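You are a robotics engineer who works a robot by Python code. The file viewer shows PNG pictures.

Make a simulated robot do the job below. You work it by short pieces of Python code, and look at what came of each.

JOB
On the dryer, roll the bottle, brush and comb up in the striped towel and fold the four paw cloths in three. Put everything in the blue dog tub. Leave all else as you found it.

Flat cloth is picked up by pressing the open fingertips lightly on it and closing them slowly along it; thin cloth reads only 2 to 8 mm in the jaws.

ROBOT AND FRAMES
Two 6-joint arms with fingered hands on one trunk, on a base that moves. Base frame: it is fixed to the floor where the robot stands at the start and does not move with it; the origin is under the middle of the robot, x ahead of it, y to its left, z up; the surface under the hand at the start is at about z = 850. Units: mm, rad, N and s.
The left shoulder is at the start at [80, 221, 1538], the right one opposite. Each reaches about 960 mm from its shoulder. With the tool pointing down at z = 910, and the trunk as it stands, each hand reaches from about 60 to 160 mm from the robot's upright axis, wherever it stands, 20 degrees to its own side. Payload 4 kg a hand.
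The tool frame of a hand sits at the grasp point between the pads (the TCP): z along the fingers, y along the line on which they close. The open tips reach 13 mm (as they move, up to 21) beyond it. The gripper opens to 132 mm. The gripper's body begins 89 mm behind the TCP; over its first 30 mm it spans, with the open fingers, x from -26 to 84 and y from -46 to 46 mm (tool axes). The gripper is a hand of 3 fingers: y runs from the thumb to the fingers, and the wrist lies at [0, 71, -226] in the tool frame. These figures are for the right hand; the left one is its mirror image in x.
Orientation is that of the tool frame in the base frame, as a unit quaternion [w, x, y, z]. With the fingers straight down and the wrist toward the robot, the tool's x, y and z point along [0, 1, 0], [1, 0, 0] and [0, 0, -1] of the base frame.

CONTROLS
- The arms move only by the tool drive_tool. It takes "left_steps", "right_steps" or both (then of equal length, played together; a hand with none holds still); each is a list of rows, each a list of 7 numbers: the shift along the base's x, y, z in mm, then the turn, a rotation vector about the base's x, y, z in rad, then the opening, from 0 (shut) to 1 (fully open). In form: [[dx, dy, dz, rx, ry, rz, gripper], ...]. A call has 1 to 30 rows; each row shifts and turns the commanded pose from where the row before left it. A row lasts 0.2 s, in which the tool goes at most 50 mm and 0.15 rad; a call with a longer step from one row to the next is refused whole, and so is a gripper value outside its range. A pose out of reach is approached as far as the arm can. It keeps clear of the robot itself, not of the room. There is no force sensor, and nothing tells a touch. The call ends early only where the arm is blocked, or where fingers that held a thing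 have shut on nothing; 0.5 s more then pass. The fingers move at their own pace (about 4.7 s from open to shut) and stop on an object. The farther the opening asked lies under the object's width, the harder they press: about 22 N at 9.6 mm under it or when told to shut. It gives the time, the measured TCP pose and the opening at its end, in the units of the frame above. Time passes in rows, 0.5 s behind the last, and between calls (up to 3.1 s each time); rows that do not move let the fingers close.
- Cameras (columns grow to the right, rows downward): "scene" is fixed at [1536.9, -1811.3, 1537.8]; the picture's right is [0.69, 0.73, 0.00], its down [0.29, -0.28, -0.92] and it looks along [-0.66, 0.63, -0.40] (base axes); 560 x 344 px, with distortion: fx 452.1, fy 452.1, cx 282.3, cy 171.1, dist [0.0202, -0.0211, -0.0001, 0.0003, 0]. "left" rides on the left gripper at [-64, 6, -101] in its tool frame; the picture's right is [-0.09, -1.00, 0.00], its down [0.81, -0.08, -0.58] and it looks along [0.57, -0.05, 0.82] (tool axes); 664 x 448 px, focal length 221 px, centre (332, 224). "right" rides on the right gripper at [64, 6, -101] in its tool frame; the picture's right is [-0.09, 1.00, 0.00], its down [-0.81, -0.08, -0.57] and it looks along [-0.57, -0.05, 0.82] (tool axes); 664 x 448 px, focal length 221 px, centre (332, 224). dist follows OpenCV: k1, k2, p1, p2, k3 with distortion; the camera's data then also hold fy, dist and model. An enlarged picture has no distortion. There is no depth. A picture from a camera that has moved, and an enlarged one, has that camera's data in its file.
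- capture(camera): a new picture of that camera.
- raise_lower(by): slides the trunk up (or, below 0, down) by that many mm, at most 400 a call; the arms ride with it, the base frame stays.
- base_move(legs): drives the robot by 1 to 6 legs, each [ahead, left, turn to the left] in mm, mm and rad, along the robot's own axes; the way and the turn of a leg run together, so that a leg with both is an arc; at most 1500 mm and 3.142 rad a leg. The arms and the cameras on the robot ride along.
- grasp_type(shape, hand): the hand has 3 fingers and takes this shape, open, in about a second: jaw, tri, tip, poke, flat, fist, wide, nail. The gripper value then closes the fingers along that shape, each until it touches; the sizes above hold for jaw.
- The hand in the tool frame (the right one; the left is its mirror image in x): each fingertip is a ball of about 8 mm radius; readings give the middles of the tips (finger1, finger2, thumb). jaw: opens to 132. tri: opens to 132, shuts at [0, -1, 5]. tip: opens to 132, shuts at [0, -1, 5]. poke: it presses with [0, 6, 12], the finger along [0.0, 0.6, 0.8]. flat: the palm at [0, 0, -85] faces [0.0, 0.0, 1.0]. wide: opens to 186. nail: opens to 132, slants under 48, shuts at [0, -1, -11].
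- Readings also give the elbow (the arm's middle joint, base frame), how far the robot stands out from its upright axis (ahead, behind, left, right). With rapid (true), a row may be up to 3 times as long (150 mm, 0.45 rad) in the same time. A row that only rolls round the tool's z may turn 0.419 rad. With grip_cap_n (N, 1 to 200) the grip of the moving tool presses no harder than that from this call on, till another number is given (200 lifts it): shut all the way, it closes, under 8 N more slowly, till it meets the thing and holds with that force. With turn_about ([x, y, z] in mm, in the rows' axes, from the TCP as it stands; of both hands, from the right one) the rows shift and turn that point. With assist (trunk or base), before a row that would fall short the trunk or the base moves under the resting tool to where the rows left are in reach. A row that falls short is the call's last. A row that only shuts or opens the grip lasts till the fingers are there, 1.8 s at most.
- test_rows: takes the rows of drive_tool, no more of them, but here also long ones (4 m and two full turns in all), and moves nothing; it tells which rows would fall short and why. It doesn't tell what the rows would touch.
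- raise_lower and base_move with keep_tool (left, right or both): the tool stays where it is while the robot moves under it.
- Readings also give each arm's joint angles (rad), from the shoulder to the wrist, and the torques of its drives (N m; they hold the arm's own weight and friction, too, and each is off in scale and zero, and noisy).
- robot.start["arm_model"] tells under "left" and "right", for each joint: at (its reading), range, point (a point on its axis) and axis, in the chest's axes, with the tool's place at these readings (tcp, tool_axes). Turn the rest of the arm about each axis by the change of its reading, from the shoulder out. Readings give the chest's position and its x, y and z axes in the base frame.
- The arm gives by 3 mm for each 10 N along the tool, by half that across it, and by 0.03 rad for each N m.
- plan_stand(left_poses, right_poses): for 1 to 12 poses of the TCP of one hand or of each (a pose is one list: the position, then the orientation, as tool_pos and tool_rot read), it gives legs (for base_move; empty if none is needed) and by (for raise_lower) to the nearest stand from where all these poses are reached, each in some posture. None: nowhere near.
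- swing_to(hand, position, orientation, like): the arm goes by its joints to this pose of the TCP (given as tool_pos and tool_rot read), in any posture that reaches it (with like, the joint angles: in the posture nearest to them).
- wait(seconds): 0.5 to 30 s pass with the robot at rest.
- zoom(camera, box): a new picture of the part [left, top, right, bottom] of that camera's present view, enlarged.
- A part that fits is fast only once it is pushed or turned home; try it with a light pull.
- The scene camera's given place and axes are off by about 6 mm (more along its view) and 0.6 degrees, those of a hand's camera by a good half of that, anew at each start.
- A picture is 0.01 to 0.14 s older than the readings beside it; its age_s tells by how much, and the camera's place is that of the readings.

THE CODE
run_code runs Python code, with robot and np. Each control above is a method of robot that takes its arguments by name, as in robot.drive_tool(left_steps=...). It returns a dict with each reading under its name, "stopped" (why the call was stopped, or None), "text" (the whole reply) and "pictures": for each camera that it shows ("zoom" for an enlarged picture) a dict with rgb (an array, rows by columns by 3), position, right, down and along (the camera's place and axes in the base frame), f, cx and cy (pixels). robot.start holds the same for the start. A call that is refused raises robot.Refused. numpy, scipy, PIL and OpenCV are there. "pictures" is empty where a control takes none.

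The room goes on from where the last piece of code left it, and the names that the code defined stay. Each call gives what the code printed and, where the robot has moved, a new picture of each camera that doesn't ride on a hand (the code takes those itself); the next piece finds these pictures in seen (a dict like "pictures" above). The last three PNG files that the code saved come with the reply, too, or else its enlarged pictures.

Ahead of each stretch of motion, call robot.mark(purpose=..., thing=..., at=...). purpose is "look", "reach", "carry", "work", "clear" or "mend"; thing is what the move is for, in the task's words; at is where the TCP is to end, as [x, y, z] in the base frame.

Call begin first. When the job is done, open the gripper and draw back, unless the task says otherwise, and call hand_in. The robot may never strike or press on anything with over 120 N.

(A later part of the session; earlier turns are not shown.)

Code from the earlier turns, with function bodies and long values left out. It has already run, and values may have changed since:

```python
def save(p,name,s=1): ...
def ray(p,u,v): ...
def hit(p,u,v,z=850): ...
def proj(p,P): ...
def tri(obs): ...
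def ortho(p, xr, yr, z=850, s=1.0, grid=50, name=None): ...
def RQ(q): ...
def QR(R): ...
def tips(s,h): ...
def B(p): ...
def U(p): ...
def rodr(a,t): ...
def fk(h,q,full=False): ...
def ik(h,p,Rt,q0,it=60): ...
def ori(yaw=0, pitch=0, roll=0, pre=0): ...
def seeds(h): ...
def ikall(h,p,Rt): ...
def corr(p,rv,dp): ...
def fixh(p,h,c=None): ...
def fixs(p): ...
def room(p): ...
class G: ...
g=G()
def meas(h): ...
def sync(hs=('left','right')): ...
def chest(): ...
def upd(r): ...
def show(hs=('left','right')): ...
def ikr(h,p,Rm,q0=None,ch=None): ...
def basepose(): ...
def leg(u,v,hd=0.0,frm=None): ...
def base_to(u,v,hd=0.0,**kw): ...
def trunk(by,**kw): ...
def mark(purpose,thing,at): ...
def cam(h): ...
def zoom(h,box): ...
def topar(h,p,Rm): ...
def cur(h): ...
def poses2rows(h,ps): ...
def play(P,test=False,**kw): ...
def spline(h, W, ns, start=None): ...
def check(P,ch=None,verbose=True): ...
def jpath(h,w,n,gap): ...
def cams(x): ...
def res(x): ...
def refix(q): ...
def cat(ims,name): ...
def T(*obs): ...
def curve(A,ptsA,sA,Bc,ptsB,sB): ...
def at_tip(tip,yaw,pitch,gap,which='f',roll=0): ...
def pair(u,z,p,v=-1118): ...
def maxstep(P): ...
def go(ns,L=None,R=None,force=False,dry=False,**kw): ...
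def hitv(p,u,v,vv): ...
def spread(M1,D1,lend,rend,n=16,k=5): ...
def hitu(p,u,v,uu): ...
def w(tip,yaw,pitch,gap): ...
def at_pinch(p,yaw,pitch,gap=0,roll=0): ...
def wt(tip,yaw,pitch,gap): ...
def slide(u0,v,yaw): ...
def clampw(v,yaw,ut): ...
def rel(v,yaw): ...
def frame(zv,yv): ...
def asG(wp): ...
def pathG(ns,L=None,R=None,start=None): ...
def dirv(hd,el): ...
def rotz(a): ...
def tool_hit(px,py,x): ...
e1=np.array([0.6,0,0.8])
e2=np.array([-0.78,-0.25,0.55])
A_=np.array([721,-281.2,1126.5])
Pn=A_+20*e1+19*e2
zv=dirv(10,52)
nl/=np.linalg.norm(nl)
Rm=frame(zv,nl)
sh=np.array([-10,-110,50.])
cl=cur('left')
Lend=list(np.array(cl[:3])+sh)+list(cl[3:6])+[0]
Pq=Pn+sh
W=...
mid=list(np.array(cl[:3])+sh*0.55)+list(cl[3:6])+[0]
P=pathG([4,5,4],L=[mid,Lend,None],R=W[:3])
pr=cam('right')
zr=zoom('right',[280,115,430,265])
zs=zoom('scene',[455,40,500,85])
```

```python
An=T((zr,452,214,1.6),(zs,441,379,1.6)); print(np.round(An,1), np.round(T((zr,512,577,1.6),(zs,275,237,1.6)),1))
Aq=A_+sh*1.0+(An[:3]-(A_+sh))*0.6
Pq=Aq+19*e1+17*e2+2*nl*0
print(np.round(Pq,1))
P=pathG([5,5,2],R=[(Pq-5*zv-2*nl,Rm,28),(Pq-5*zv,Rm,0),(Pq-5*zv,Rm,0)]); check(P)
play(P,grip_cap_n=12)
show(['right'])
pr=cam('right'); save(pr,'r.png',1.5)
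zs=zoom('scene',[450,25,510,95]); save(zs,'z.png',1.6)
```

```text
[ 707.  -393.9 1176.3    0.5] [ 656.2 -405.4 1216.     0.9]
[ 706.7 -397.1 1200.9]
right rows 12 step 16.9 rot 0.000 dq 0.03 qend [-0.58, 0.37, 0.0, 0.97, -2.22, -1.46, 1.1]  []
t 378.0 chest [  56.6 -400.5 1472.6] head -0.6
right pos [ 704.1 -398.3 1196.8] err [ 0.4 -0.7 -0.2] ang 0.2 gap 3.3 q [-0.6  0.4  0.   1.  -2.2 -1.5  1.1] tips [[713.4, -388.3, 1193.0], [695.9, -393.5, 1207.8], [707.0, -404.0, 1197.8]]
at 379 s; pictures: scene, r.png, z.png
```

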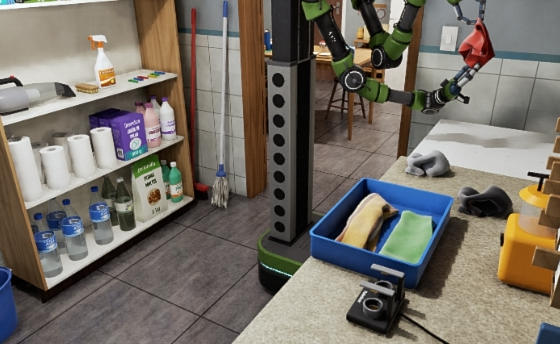

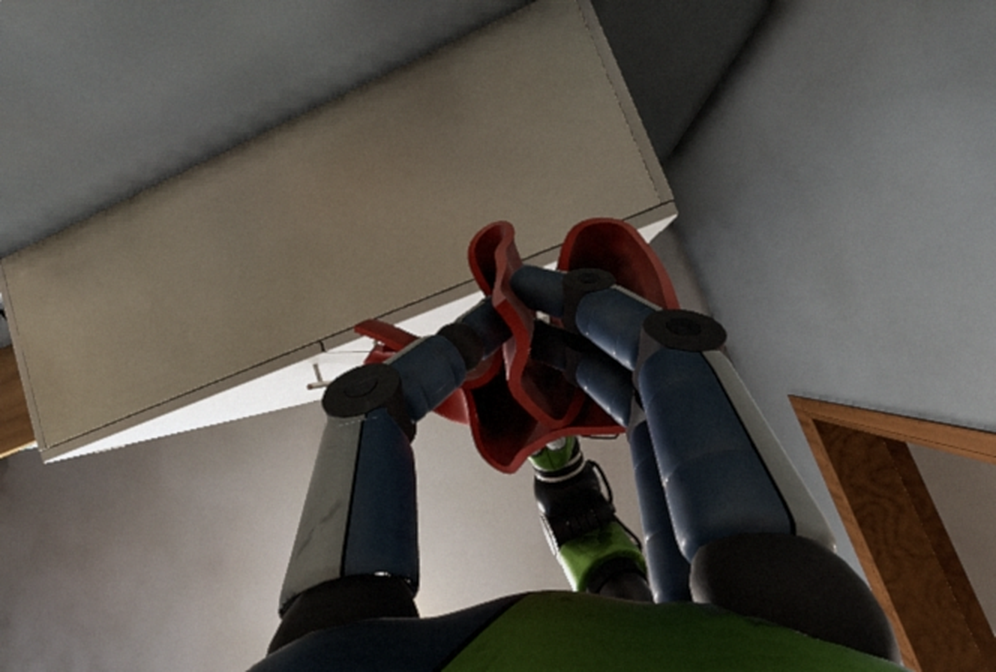

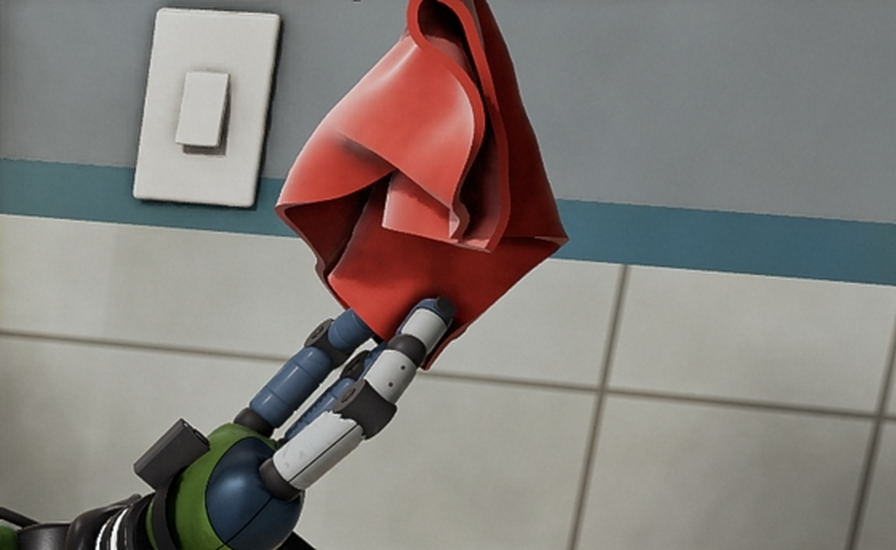

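```python
Rw=[((690,-440,1200),frame(dirv(8,0),[-0.1,1,-0.35]),0), [685,-475,1240,140,50,8,0], [690,-485,1295,172,32,0,0]]
Lw=[[705,-335,1310,-176,35,0,0],[710,-320,1240,-178,24,-15,0],[705,-350,1200,-180,10,-35,0]]
P=pathG([5,5,4],L=Lw,R=Rw); check(P)
d=[np.linalg.norm(a_[0]-b_[0]) for a_,b_ in zip(P['left'],P['right'])]; print(np.round(d))
def body(p,R_,h):
    sx=1 if h=='right' else -1
    pts=[(0,0,-20),(0,45,-45),(0,-40,-45),(0,0,-110),(64*sx,6,-101),(0,35,-170),(0,71,-226)]
    rad=[20,20,14,48,25,50,62]
    return [(p+R_@np.array(q),r) for q,r in zip(pts,rad)]
def handclear(P):
    out=[]
    for a_,b_ in zip(P['left'],P['right']):
        out.append(min(np.linalg.norm(x-y)-r1-r2 for x,r1 in body(a_[0],a_[1],'left') for y,r2 in body(b_[0],b_[1],'right')))
    return np.round(out)
print(handclear(P))
play(P,test=True)
```

```text
left rows 20 step 15.2 rot 0.070 dq 0.08 qend [-0.1, 0.46, 0.0, 1.92, 0.29, -1.39, -2.64]  []
right rows 20 step 10.5 rot 0.128 dq 0.25 qend [-0.38, 0.51, 0.0, 2.15, -0.44, -1.45, -2.85]  []
[156. 153. 151. 150. 150. 151. 152. 153. 152. 151. 150. 151. 154. 157. 159. 161. 163. 164. 165. 166.]
[146. 141. 136. 132. 128. 122. 117. 111. 106. 100.  94.  91.  79.  71.  85.  99. 112. 120. 126. 131.]
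every row is in reach
left fingertips at the last pose, as now bent (base frame): [[767.0, -123.0, 1189.0], [774.0, -141.0, 1204.0], [788.0, -124.0, 1200.0]]
right fingertips at the last pose, as now bent (base frame): [[801.0, -272.0, 1287.0], [797.0, -249.0, 1289.0], [810.0, -259.0, 1297.0]]
at 379 s; pictures: scene
```

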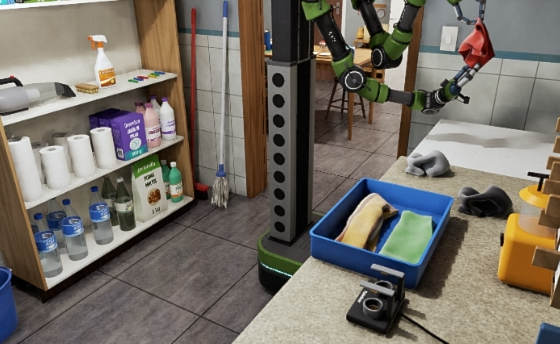

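```python
mark('work','red paw cloth, open it out from a corner',(690,-485,1295))
play(P)
print(g.s['right_gripper'] if 'right_gripper' in g.s else '')
show()
zs=zoom('scene',[440,20,530,130]); save(zs,'z.png',1.6)
pl=cam('left'); save(pl,'l.png',1.3)
```

```text
t 383.3 chest [  57.2 -399.9 1472.6] head -0.6
left pos [ 706.  -351.3 1200.6] err [ 1.  -1.3  0.6] ang 0.2 gap 10.1 q [-0.1  0.5  0.   1.9  0.3 -1.4 -2.6] tips [[696.7, -344.7, 1188.6], [698.1, -364.3, 1203.7], [716.8, -351.6, 1200.8]]
right pos [ 690.5 -485.5 1294.9] err [ 0.5 -0.5 -0.1] ang 0.3 gap 2.9 q [-0.4  0.5  0.   2.2 -0.4 -1.5 -2.9] tips [[686.1, -496.5, 1285.9], [688.4, -472.6, 1288.8], [696.7, -486.5, 1296.5]]
at 384 s; pictures: scene, z.png, l.png
```

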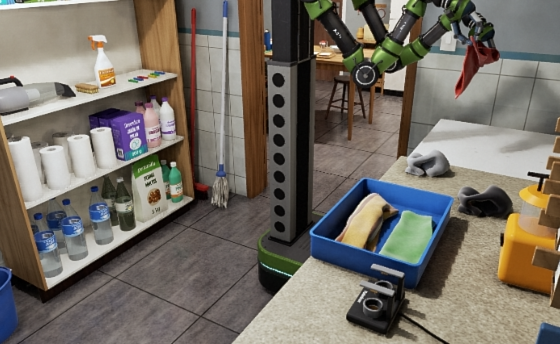

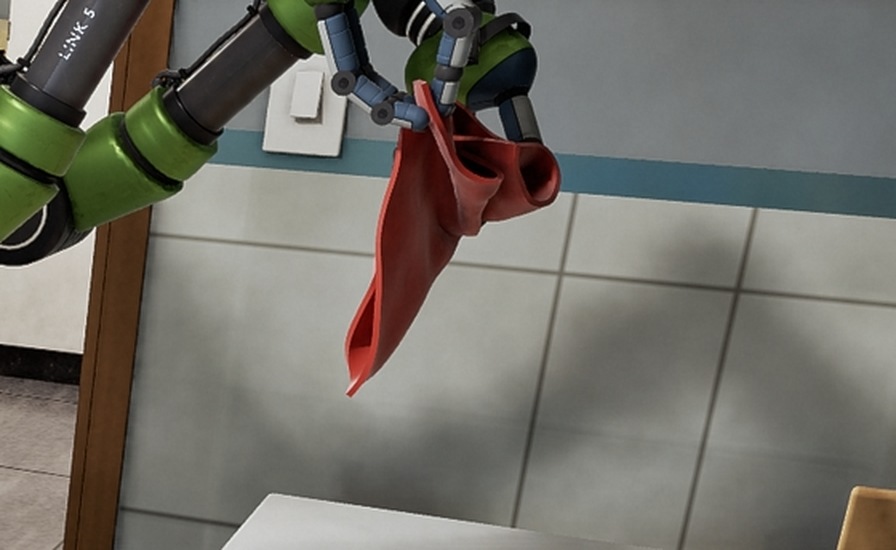

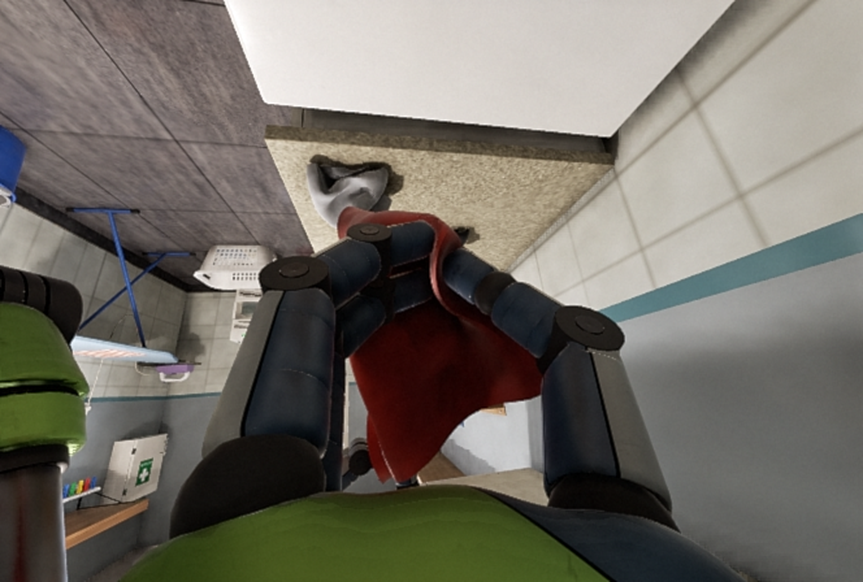

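```python
mark('clear','red paw cloth, first hold',(680,-310,1085))
Lw=[[695,-405,1150,-180,2,-55,0],[692,-405,1140,-180,-2,-62,34],[685,-350,1115,-180,-5,-70,56],[680,-310,1090,-180,-6,-76,60]]
_=go([4,5,3,3],L=Lw)
upd(robot.wait(seconds=2))
show()
zs=zoom('scene',[440,20,530,140]); save(zs,'z.png',2)
pl=cam('left'); save(pl,'l.png',1.5)
```

```text
left rows 15 step 25.6 rot 0.126 dq 0.12 qend [0.2, 0.35, 0.0, 1.37, 1.29, -1.2, -3.0] BAD [(14, 3, np.float64(0.03))]
Traceback (most recent call last):
  File "code145", line 3, in <module>
    _=go([4,5,3,3],L=Lw)
  File "code72", line 20, in go
    if not ok and not force: raise RuntimeError('path not feasible')
                             ^^^^^^^^^^^^^^^^^^^^^^^^^^^^^^^^^^^^^^^
RuntimeError: path not feasible
at 384 s; pictures: none, as the robot has not moved
```

```python
Lw=[[695,-405,1150,-180,2,-55,0],[692,-405,1140,-178,0,-62,34],[685,-350,1115,-176,-2,-70,56],[675,-315,1090,-174,-4,-75,60]]
_=go([4,5,3,3],L=Lw)
upd(robot.wait(seconds=2))
show()
zs=zoom('scene',[440,20,530,140]); save(zs,'z.png',2)
pl=cam('left'); save(pl,'l.png',1.5)
```

```text
t 389.4 chest [  56.8 -399.5 1472.6] head -0.6
left pos [ 675.6 -315.6 1090.3] err [ 0.6 -0.6  0.3] ang 0.1 gap 59.2 q [ 0.2  0.3  0.   1.5  1.2 -1.2 -2.9] tips [[635.9, -315.6, 1081.5], [639.4, -321.9, 1105.3], [713.2, -320.4, 1084.8]]
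right pos [ 690.1 -485.4 1295.8] err [ 0.1 -0.4  0.8] ang 0.4 gap 2.0 q [-0.4  0.5  0.   2.2 -0.4 -1.5 -2.9] tips [[685.7, -496.3, 1286.8], [686.6, -472.8, 1288.6], [696.3, -486.4, 1297.5]]
at 389 s; pictures: scene, z.png, l.png
```

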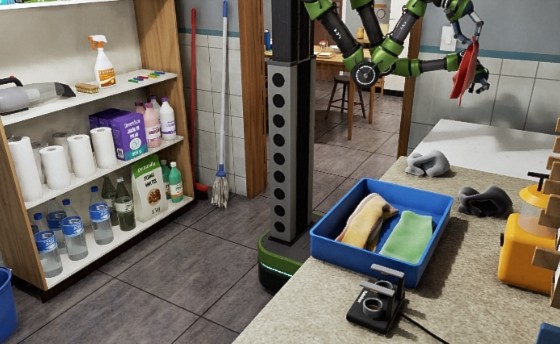

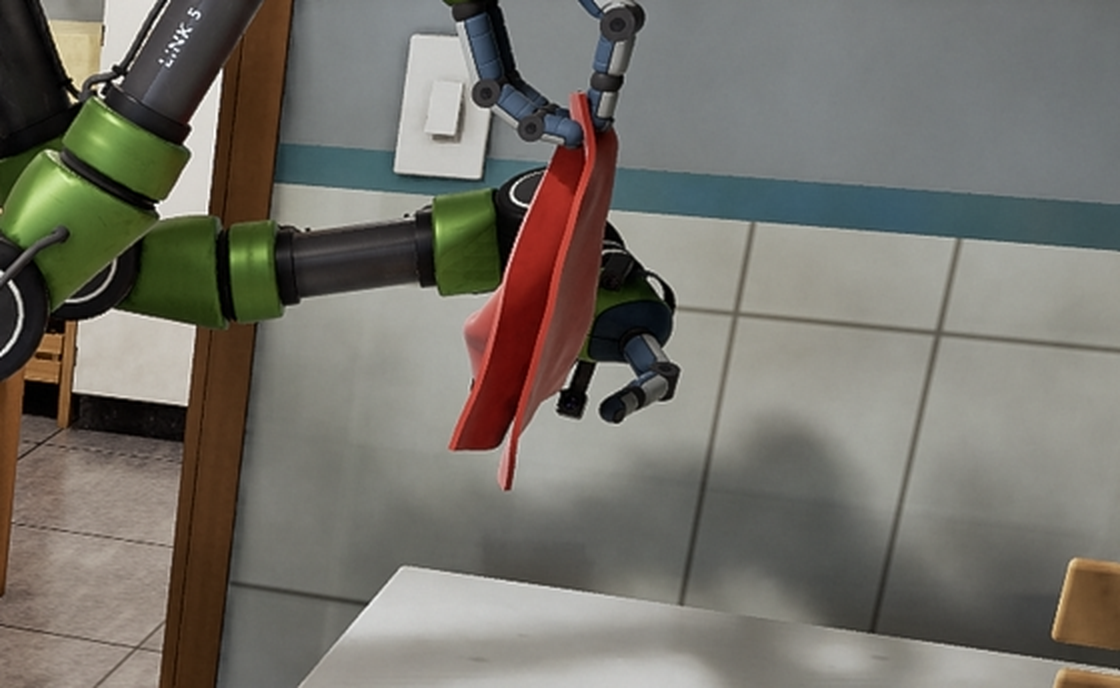

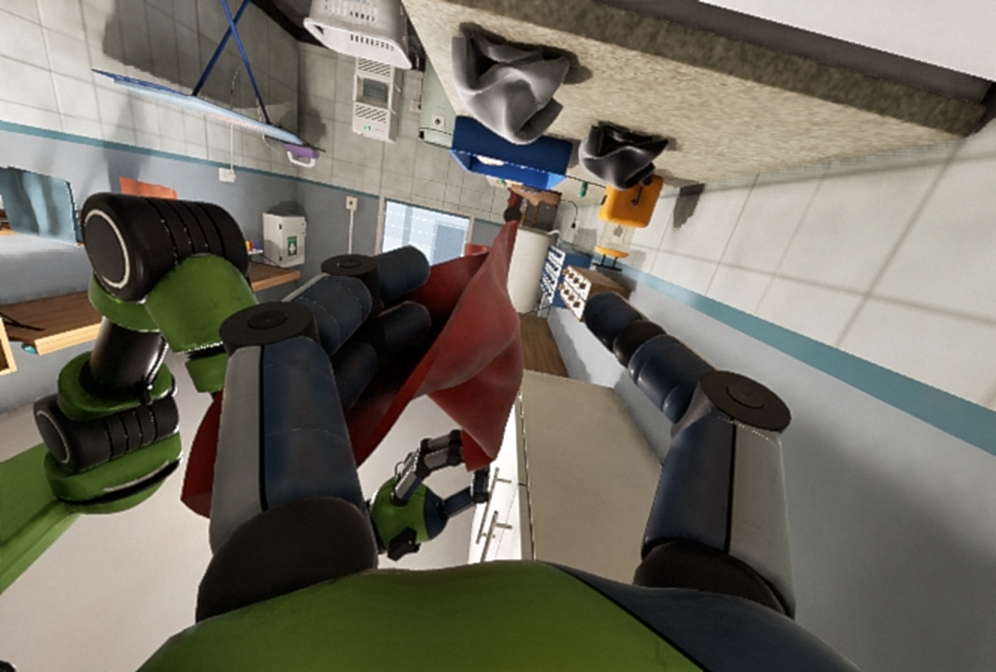

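```python
pr=cam('right'); save(pr,'r.png',1.5)
pl=cam('left'); save(pl,'l.png',1.5)
zs=zoom('scene',[440,20,530,140]); save(zs,'z.png',2)
```

```text
at 389 s; pictures: r.png, l.png, z.png
```

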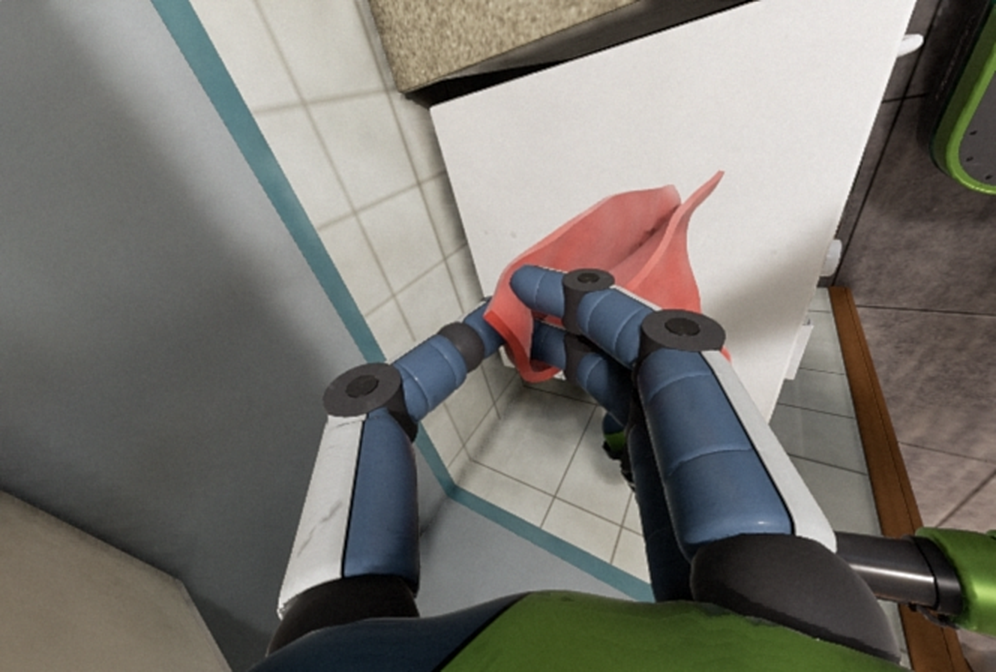

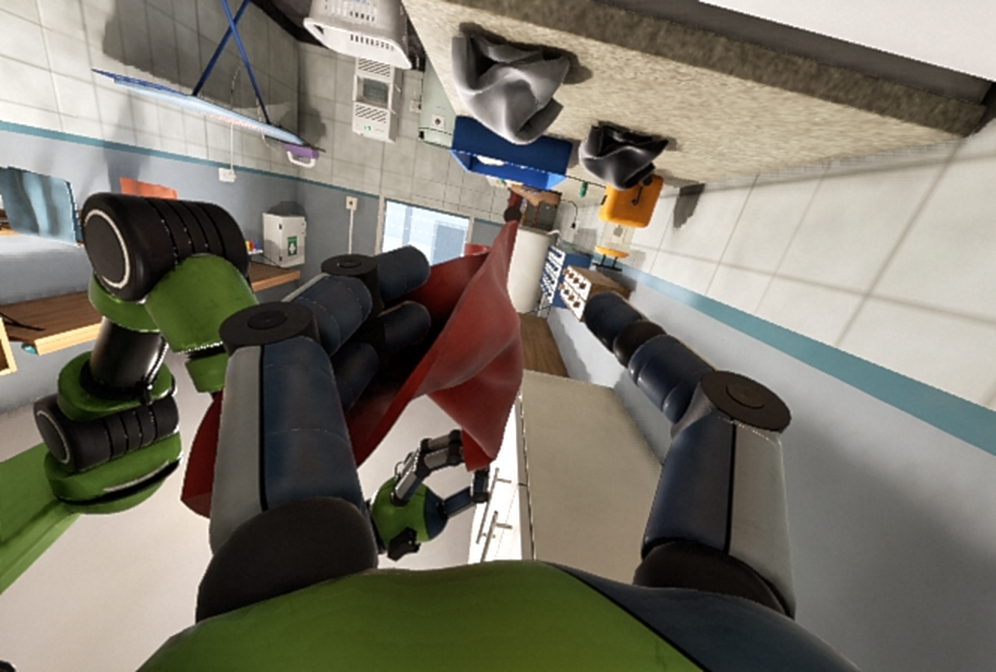

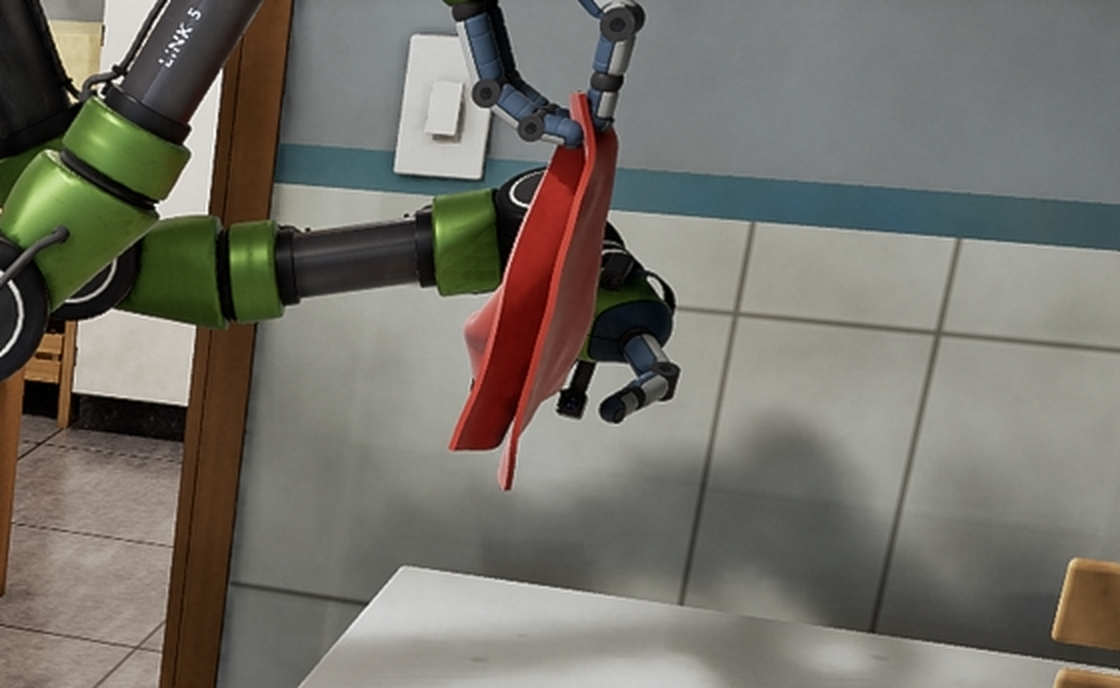

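```python
print('tip near fingers',np.round(T((pl,183,500,1.5),(zs,464,328,2)),1))
print('C',np.round(T((pl,516,222,1.5),(zs,507,490,2)),1), np.round(T((pr,676,187,1.5),(zs,507,490,2)),1))
print('B',np.round(T((pl,466,243,1.5),(zs,452,448,2)),1), np.round(T((pr,722,173,1.5),(zs,452,448,2)),1))
for p in [(635.9,-315.6,1081.5),(639.4,-321.9,1105.3),(620,-275,1118)]: print(np.round(proj(zs,p)*2), np.round(proj(pr,p)*1.5))
zl=zoom('left',[100,130,380,360]); save(zl,'z1.png',1.6)
```

```text
tip near fingers [ 605.3 -252.1 1121.     9.6]
C [ 675.4 -461.2 1059.4    0.5] [ 674.8 -460.8 1058.8    1. ]
B [ 639.9 -468.4 1083.7    0.3] [ 641.2 -475.  1085.7    0.3]
[494. 398.] [706. 348.]
[502. 367.] [699. 357.]
[490. 331.] [715. 408.]
at 389 s; pictures: z1.png
```

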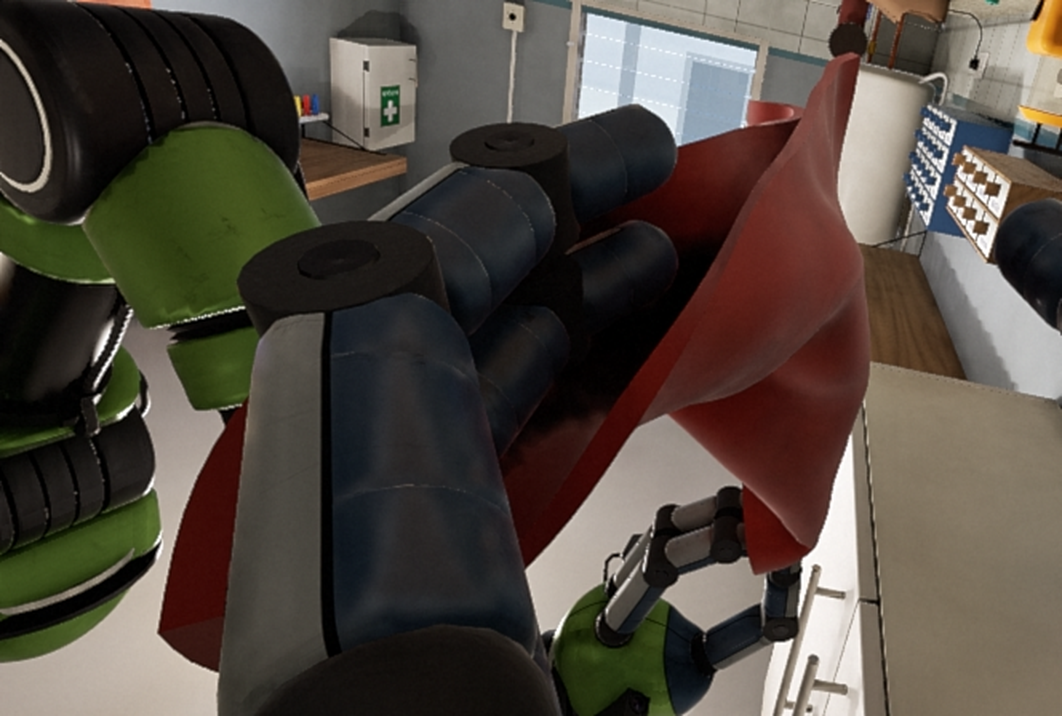

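```python
_=go([5,3],L=[[668,-265,1062,-171,-3,-75,60],[665,-240,1060,-170,-3,-75,60]])
upd(robot.wait(seconds=3))
show()
zs=zoom('scene',[440,20,530,140]); save(zs,'z.png',2)
pl=cam('left'); save(pl,'l.png',1.5)
pr=cam('right'); save(pr,'r.png',1.5)
```

```text
t 395.0 chest [  56.8 -399.2 1472.6] head -0.6
left pos [ 665.4 -241.4 1060. ] err [ 0.4 -1.4 -0. ] ang 0.4 gap 59.2 q [ 0.3  0.3  0.   1.4  1.2 -1.3 -2.9] tips [[625.2, -242.8, 1053.6], [630.4, -249.0, 1077.0], [702.8, -245.0, 1052.3]]
right pos [ 690.2 -485.2 1295.8] err [ 0.2 -0.2  0.8] ang 0.4 gap 2.0 q [-0.4  0.5  0.   2.2 -0.4 -1.5 -2.9] tips [[685.8, -496.1, 1286.8], [686.6, -472.6, 1288.6], [696.4, -486.2, 1297.5]]
at 396 s; pictures: scene, z.png, l.png, r.png
```

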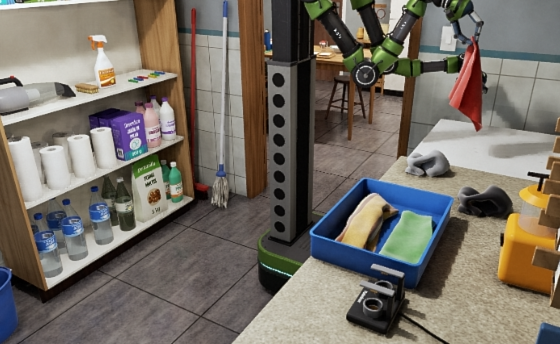

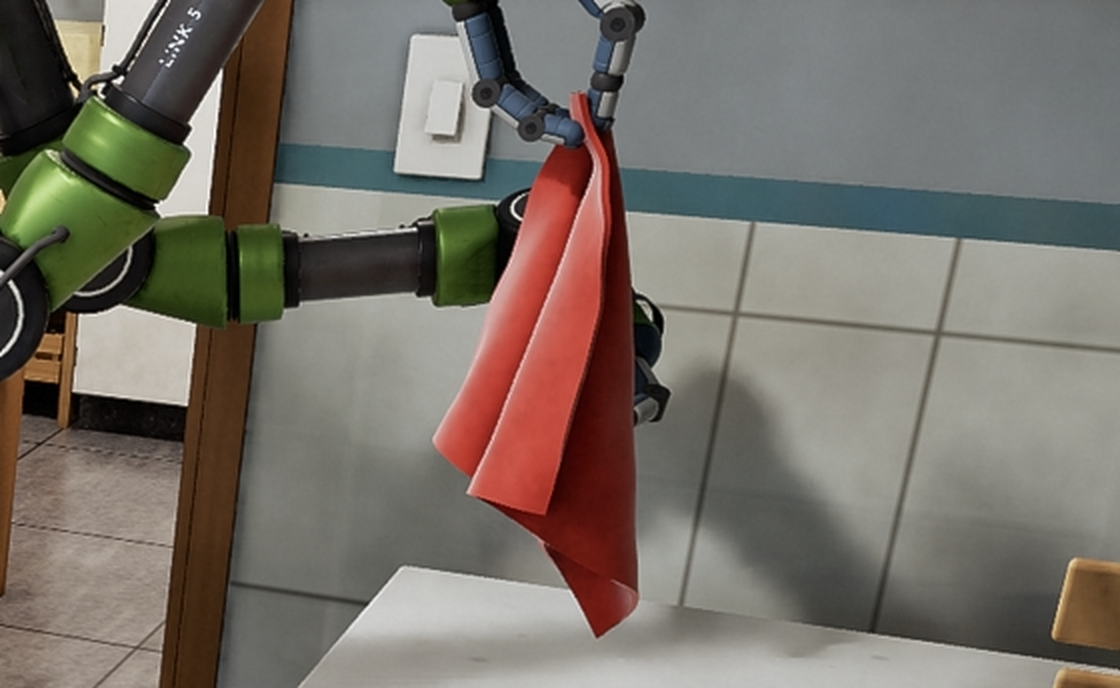

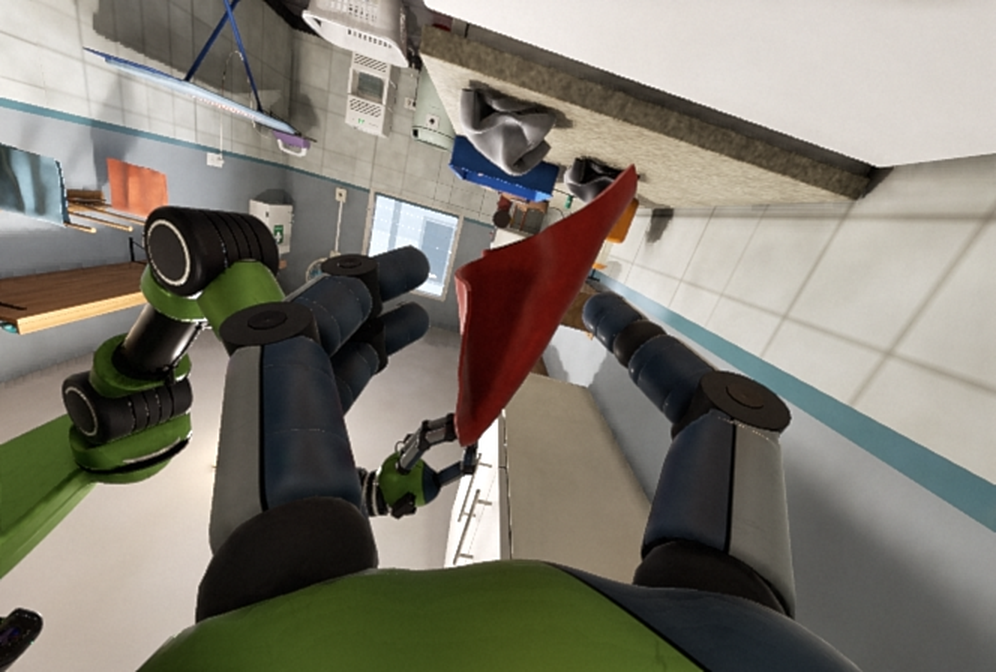

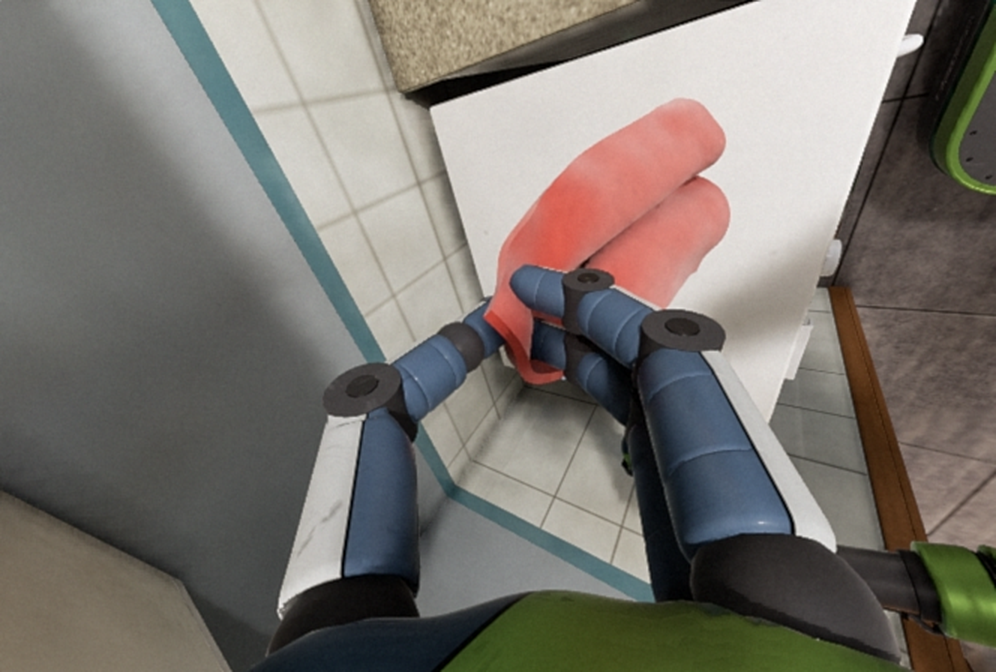

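```python
zl=zoom('left',[270,95,450,310]); save(zl,'z1.png',2)
zs=zoom('scene',[440,60,510,140]); save(zs,'z.png',2)
zr=zoom('right',[320,50,520,270]); save(zr,'z2.png',1.4)
```

```text
at 400 s; pictures: z1.png, z.png, z2.png
```

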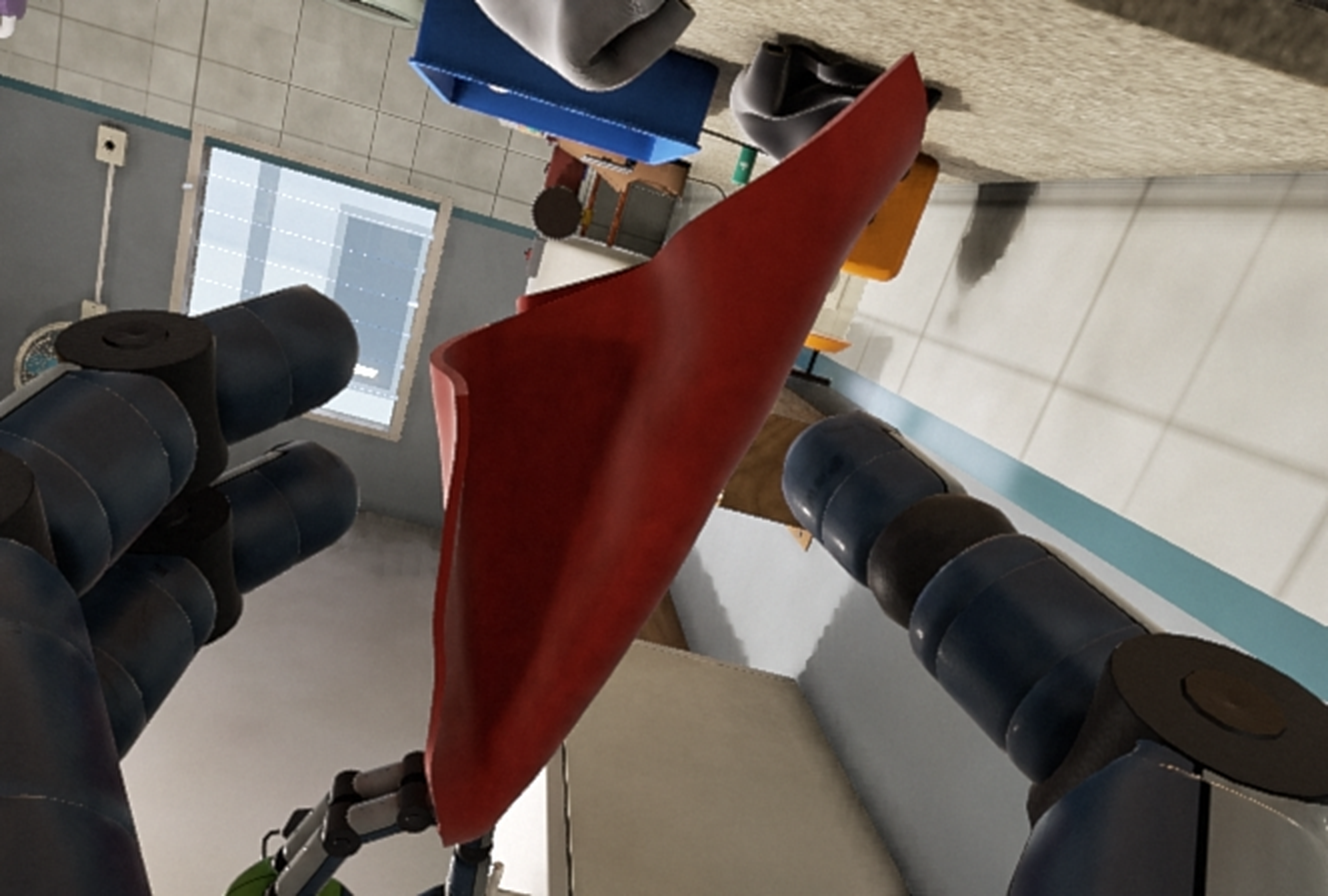

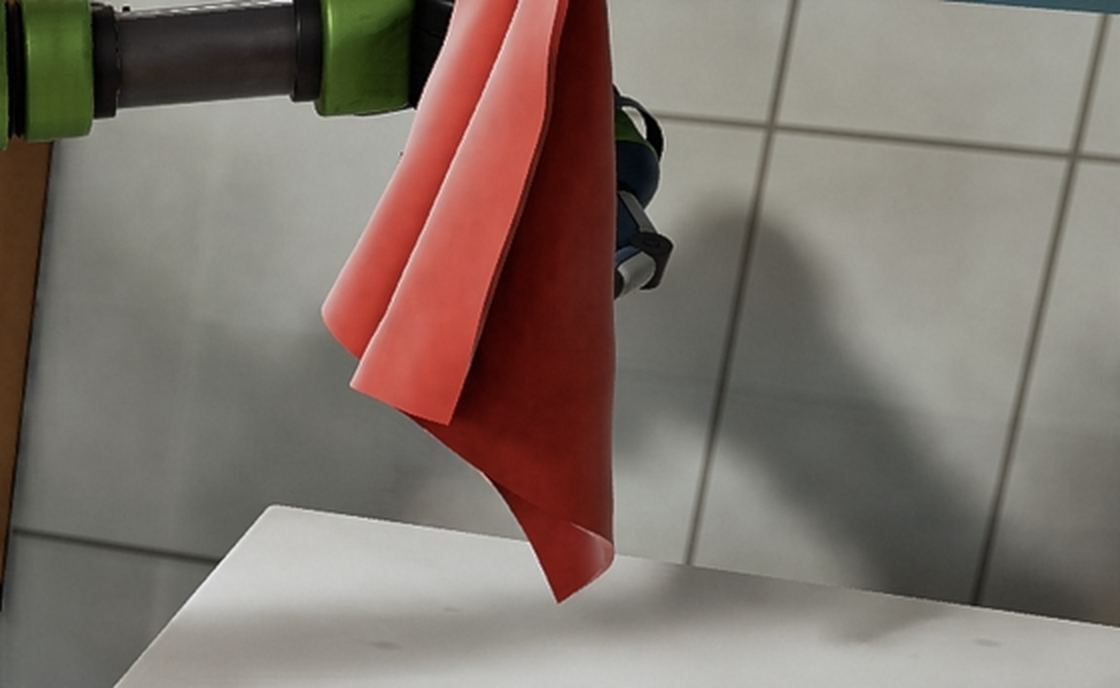

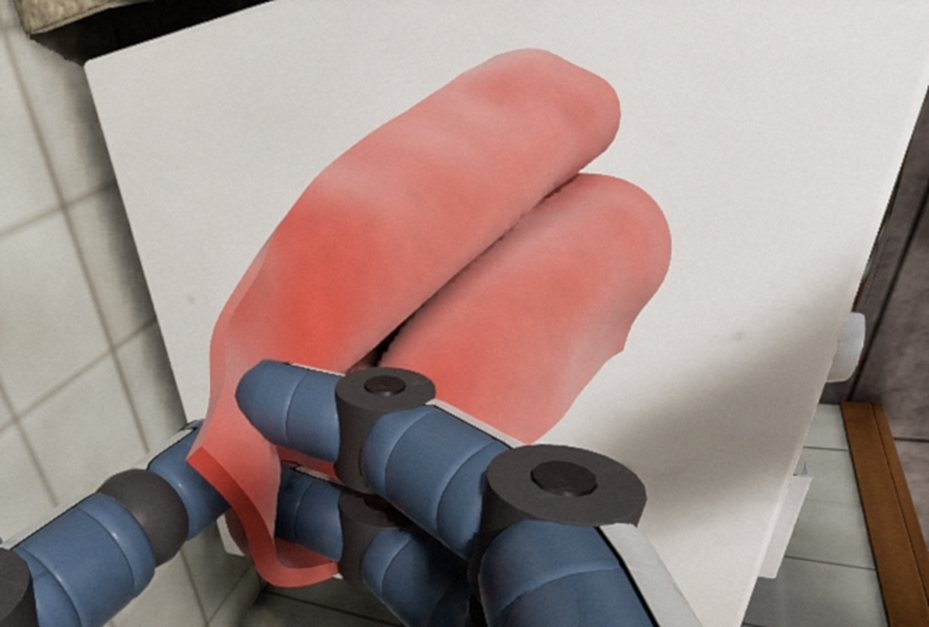

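```python
Bc=T((zl,462,392,2),(zr,622,350,1.4)); print('B',np.round(Bc,1))
print('bend',np.round(T((zl,434,357,2),(zr,668,255,1.4)),1), np.round(T((zl,434,357,2),(zs,323,316,2)),1))
print('D',np.round(T((zl,912,55,2),(zs,560,602,2)),1))
_=curve(zl,[(458,450),(450,520),(440,600)],2,zr,[(622,350),(590,372),(560,415),(530,442)],1.4)
print(np.round(proj(zs,Bc[:3])*2))
```

```text
B [ 641.3 -411.5 1089.4    1.6]
bend [ 629.4 -449.8 1088.1    0.1] [ 629.  -466.1 1089.3    1.8]
D [ 740.2 -414.1  961.2    3.2]
(458, 450) [[646.1, -413.6, 1108.7]]
(450, 520) [[649.2, -419.2, 1134.9]]
(440, 600) [[652.7, -422.8, 1166.5]]
[379. 286.]
at 400 s; pictures: none, as the robot has not moved
```

```python
eb=np.array([-0.28,-0.96,-0.02]); eu=np.array([0.2,-0.15,0.97])
Pb=Bc[:3]+19*eb+20*eu; print(np.round(Pb))
Rl=frame((-0.15,-0.96,-0.24),(-0.96,0.12,0.22)); zl_=Rl[:,2]
P=pathG([5,3],L=[(Pb-70*zl_,Rl,44),(Pb-5*zl_,Rl,40)]); check(P)
P=pathG([6],L=[(Pb-70*zl_,Rl,44)]); ok=check(P); print(ok)
mark('reach','red paw cloth, second corner',tuple(Pb-5*zl_))
if ok: play(P)
show(['left'])
pl=cam('left'); save(pl,'l.png',1.5)
zr=zoom('right',[320,50,520,270]); save(zr,'z2.png',1.4)
```

```text
[ 640. -433. 1108.]
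left rows 8 step 35.4 rot 0.020 dq 0.09 qend [-0.04, 0.26, 0.0, 1.6, 1.03, -1.12, -2.61]  []
left rows 6 step 23.7 rot 0.017 dq 0.05 qend [0.09, 0.29, 0.0, 1.59, 1.08, -1.24, -2.65]  []
True
t 401.7 chest [  56.9 -399.6 1472.6] head -0.6
left pos [ 651.  -367.6 1125.6] err [ 0.6 -2.   0.4] ang 0.2 gap 44.9 q [ 0.1  0.3  0.   1.6  1.1 -1.2 -2.6] tips [[618.9, -366.1, 1118.6], [622.5, -372.7, 1142.6], [680.9, -374.5, 1117.9]]
at 402 s; pictures: scene, l.png, z2.png
```

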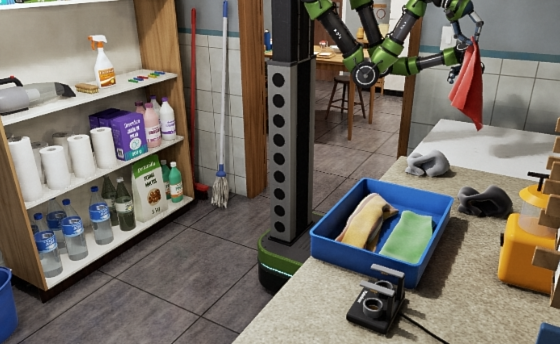

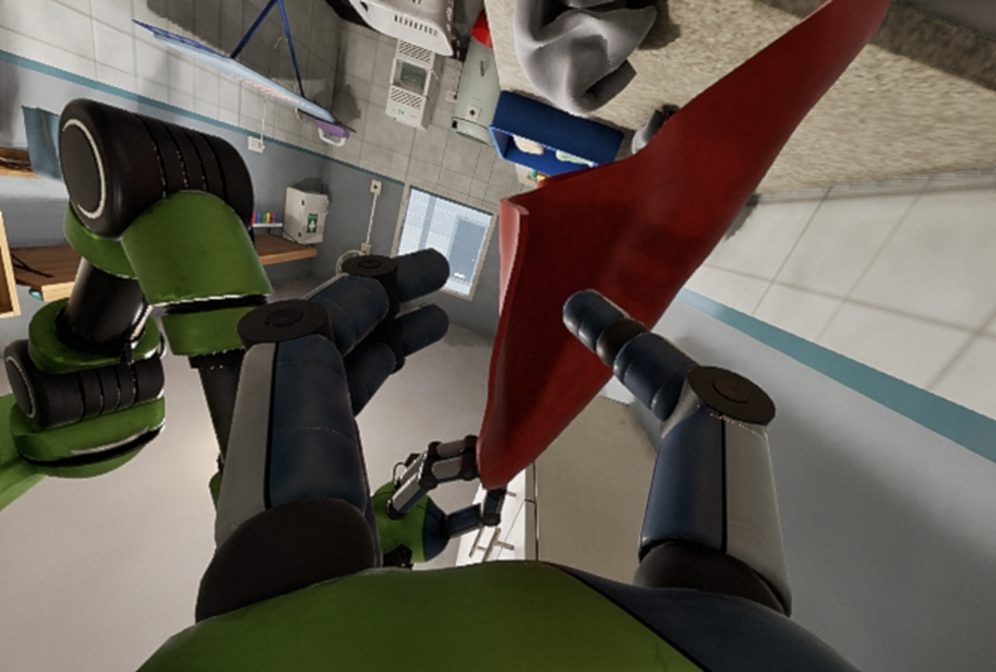

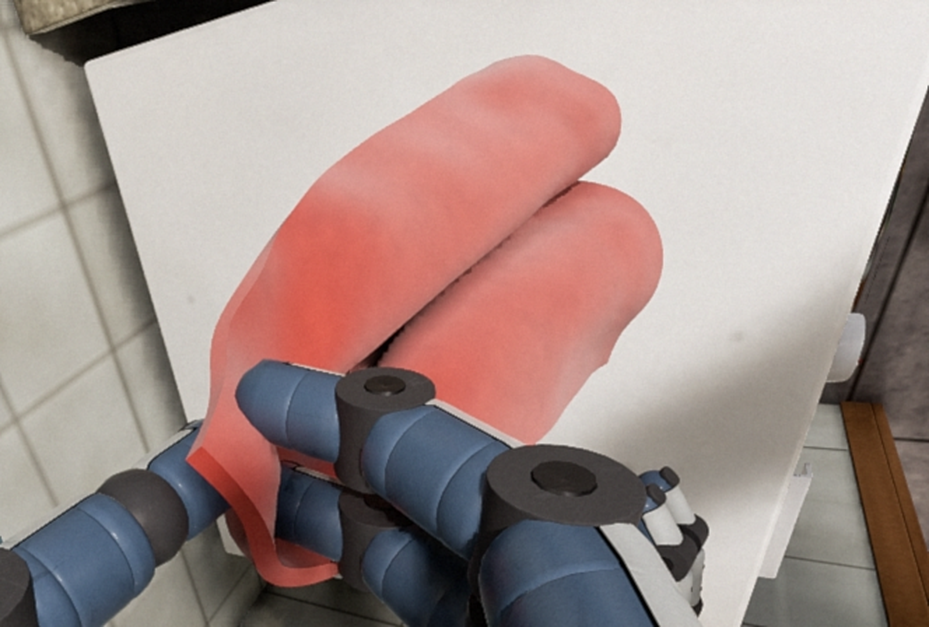

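```python
print(np.round(T((pl,525,210,1.5),(zr,608,362,1.4)),1))
zl=zoom('left',[280,90,430,240]); save(zl,'z1.png',1.2)
zr=zoom('right',[400,120,500,220]); save(zr,'z2.png',1.2)
```

```text
[ 643.9 -406.1 1089.2    0.3]
at 403 s; pictures: z1.png, z2.png
```

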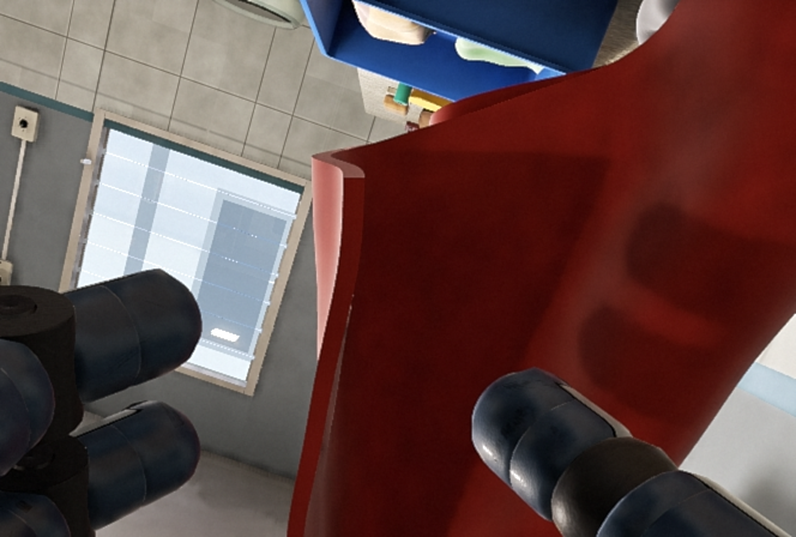

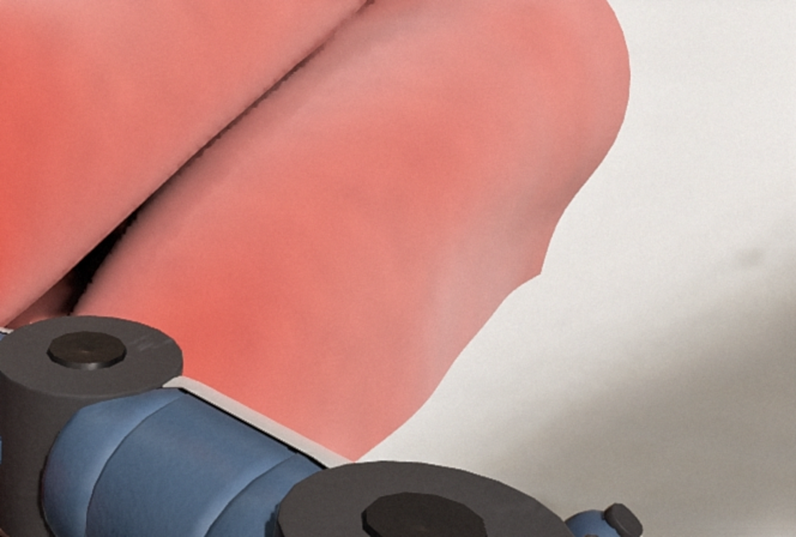

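```python
Bn=T((zl,354,172,1.2),(zr,540,272,1.2)); print(np.round(Bn,1))
Bm=(Bn[:3]*2+Bc[:3]+np.array([643.9,-406.1,1089.2]))/4
Pb=Bm+19*eb+20*eu+np.array([0,1,0]); print(np.round(Pb))
P=pathG([4,6,2],L=[(Pb-5*zl_,Rl,38),(Pb-5*zl_,Rl,0),(Pb-5*zl_,Rl,0)]); 
if check(P): play(P,grip_cap_n=12)
show()
pl=cam('left'); save(pl,'l.png',1.5)
```

```text
[ 638.5 -414.6 1089.3    0.3]
[ 639. -432. 1108.]
left rows 12 step 22.7 rot 0.000 dq 0.04 qend [-0.04, 0.26, 0.0, 1.6, 1.03, -1.12, -2.61]  []
t 408.3 chest [  56.7 -399.8 1472.6] head -0.6
left pos [ 640.4 -429.3 1110.7] err [ 0.4 -2.1  1.2] ang 0.2 gap 0.0 q [-0.   0.3  0.   1.6  1.  -1.1 -2.6] tips [[630.0, -431.1, 1099.1], [634.9, -436.9, 1121.7], [648.7, -435.3, 1107.6]]
right pos [ 690.1 -485.8 1295.7] err [ 0.1 -0.8  0.7] ang 0.4 gap 2.0 q [-0.4  0.5  0.   2.2 -0.4 -1.5 -2.9] tips [[685.7, -496.7, 1286.7], [686.6, -473.2, 1288.5], [696.3, -486.8, 1297.4]]
at 408 s; pictures: scene, l.png
```

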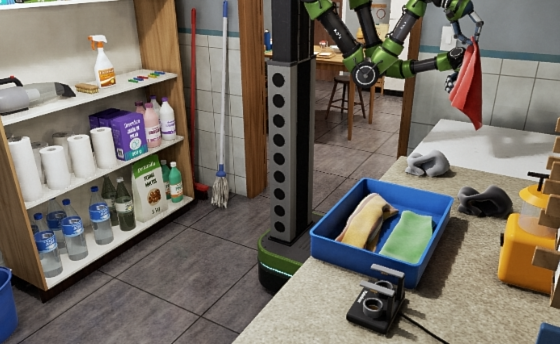

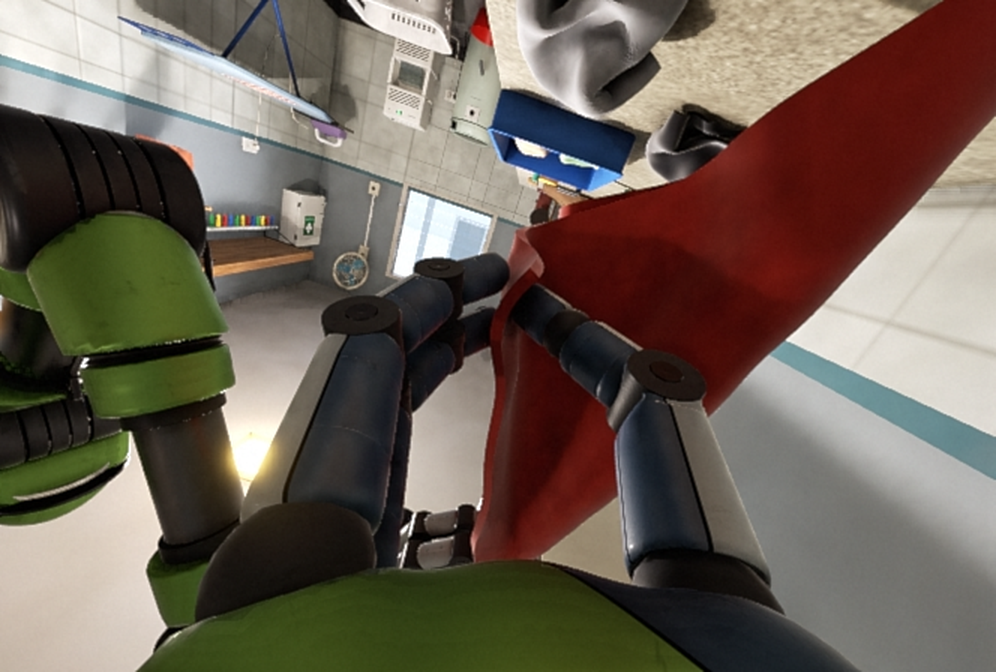

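```python
mark('work','red paw cloth, spread it',(495,-398,1125))
P=spread(np.array([495,-398,1125.]),208,(-180,0,0),(180,0,0),n=18)
ok=check(P); print(handclear(P)); print([np.round(a_[0]-b_[0]).tolist() for a_,b_ in zip(P['left'],P['right'])][::3])
if ok: play(P)
show()
zs=zoom('scene',[390,50,490,160]); save(zs,'z.png',1.6)
pl=cam('left'); save(pl,'l.png',1.3)
pr=cam('right'); save(pr,'r.png',1.3)
```

```text
left rows 18 step 14.1 rot 0.092 dq 0.08 qend [-0.37, 0.09, 0.0, 2.39, -0.25, -1.82, -2.91]  []
right rows 18 step 18.3 rot 0.040 dq 0.03 qend [-0.4, 0.11, 0.0, 2.37, -0.25, -1.81, -2.9]  []
[167. 167. 167. 167. 167. 166. 165. 164. 162. 158. 151. 144. 138. 125. 113. 102.  92.  84.]
[[-49.0, 66.0, -183.0], [-45.0, 97.0, -166.0], [-37.0, 134.0, -138.0], [-27.0, 168.0, -100.0], [-15.0, 192.0, -57.0], [-5.0, 205.0, -18.0]]
t 412.7 chest [  55.4 -400.3 1472.6] head -0.6
left pos [ 495.6 -296.  1126.1] err [ 0.6 -2.   1.1] ang 0.1 gap 0.0 q [-0.4  0.1  0.   2.4 -0.3 -1.8 -2.9] tips [[488.2, -283.6, 1120.0], [488.7, -307.7, 1119.1], [504.9, -296.2, 1120.8]]
right pos [ 494.7 -502.9 1125.4] err [-0.3 -0.9  0.4] ang 0.2 gap 1.8 q [-0.4  0.1  0.   2.4 -0.2 -1.8 -2.9] tips [[487.8, -514.9, 1120.1], [487.3, -490.9, 1120.8], [501.2, -503.1, 1123.7]]
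at 413 s; pictures: scene, z.png, l.png, r.png
```

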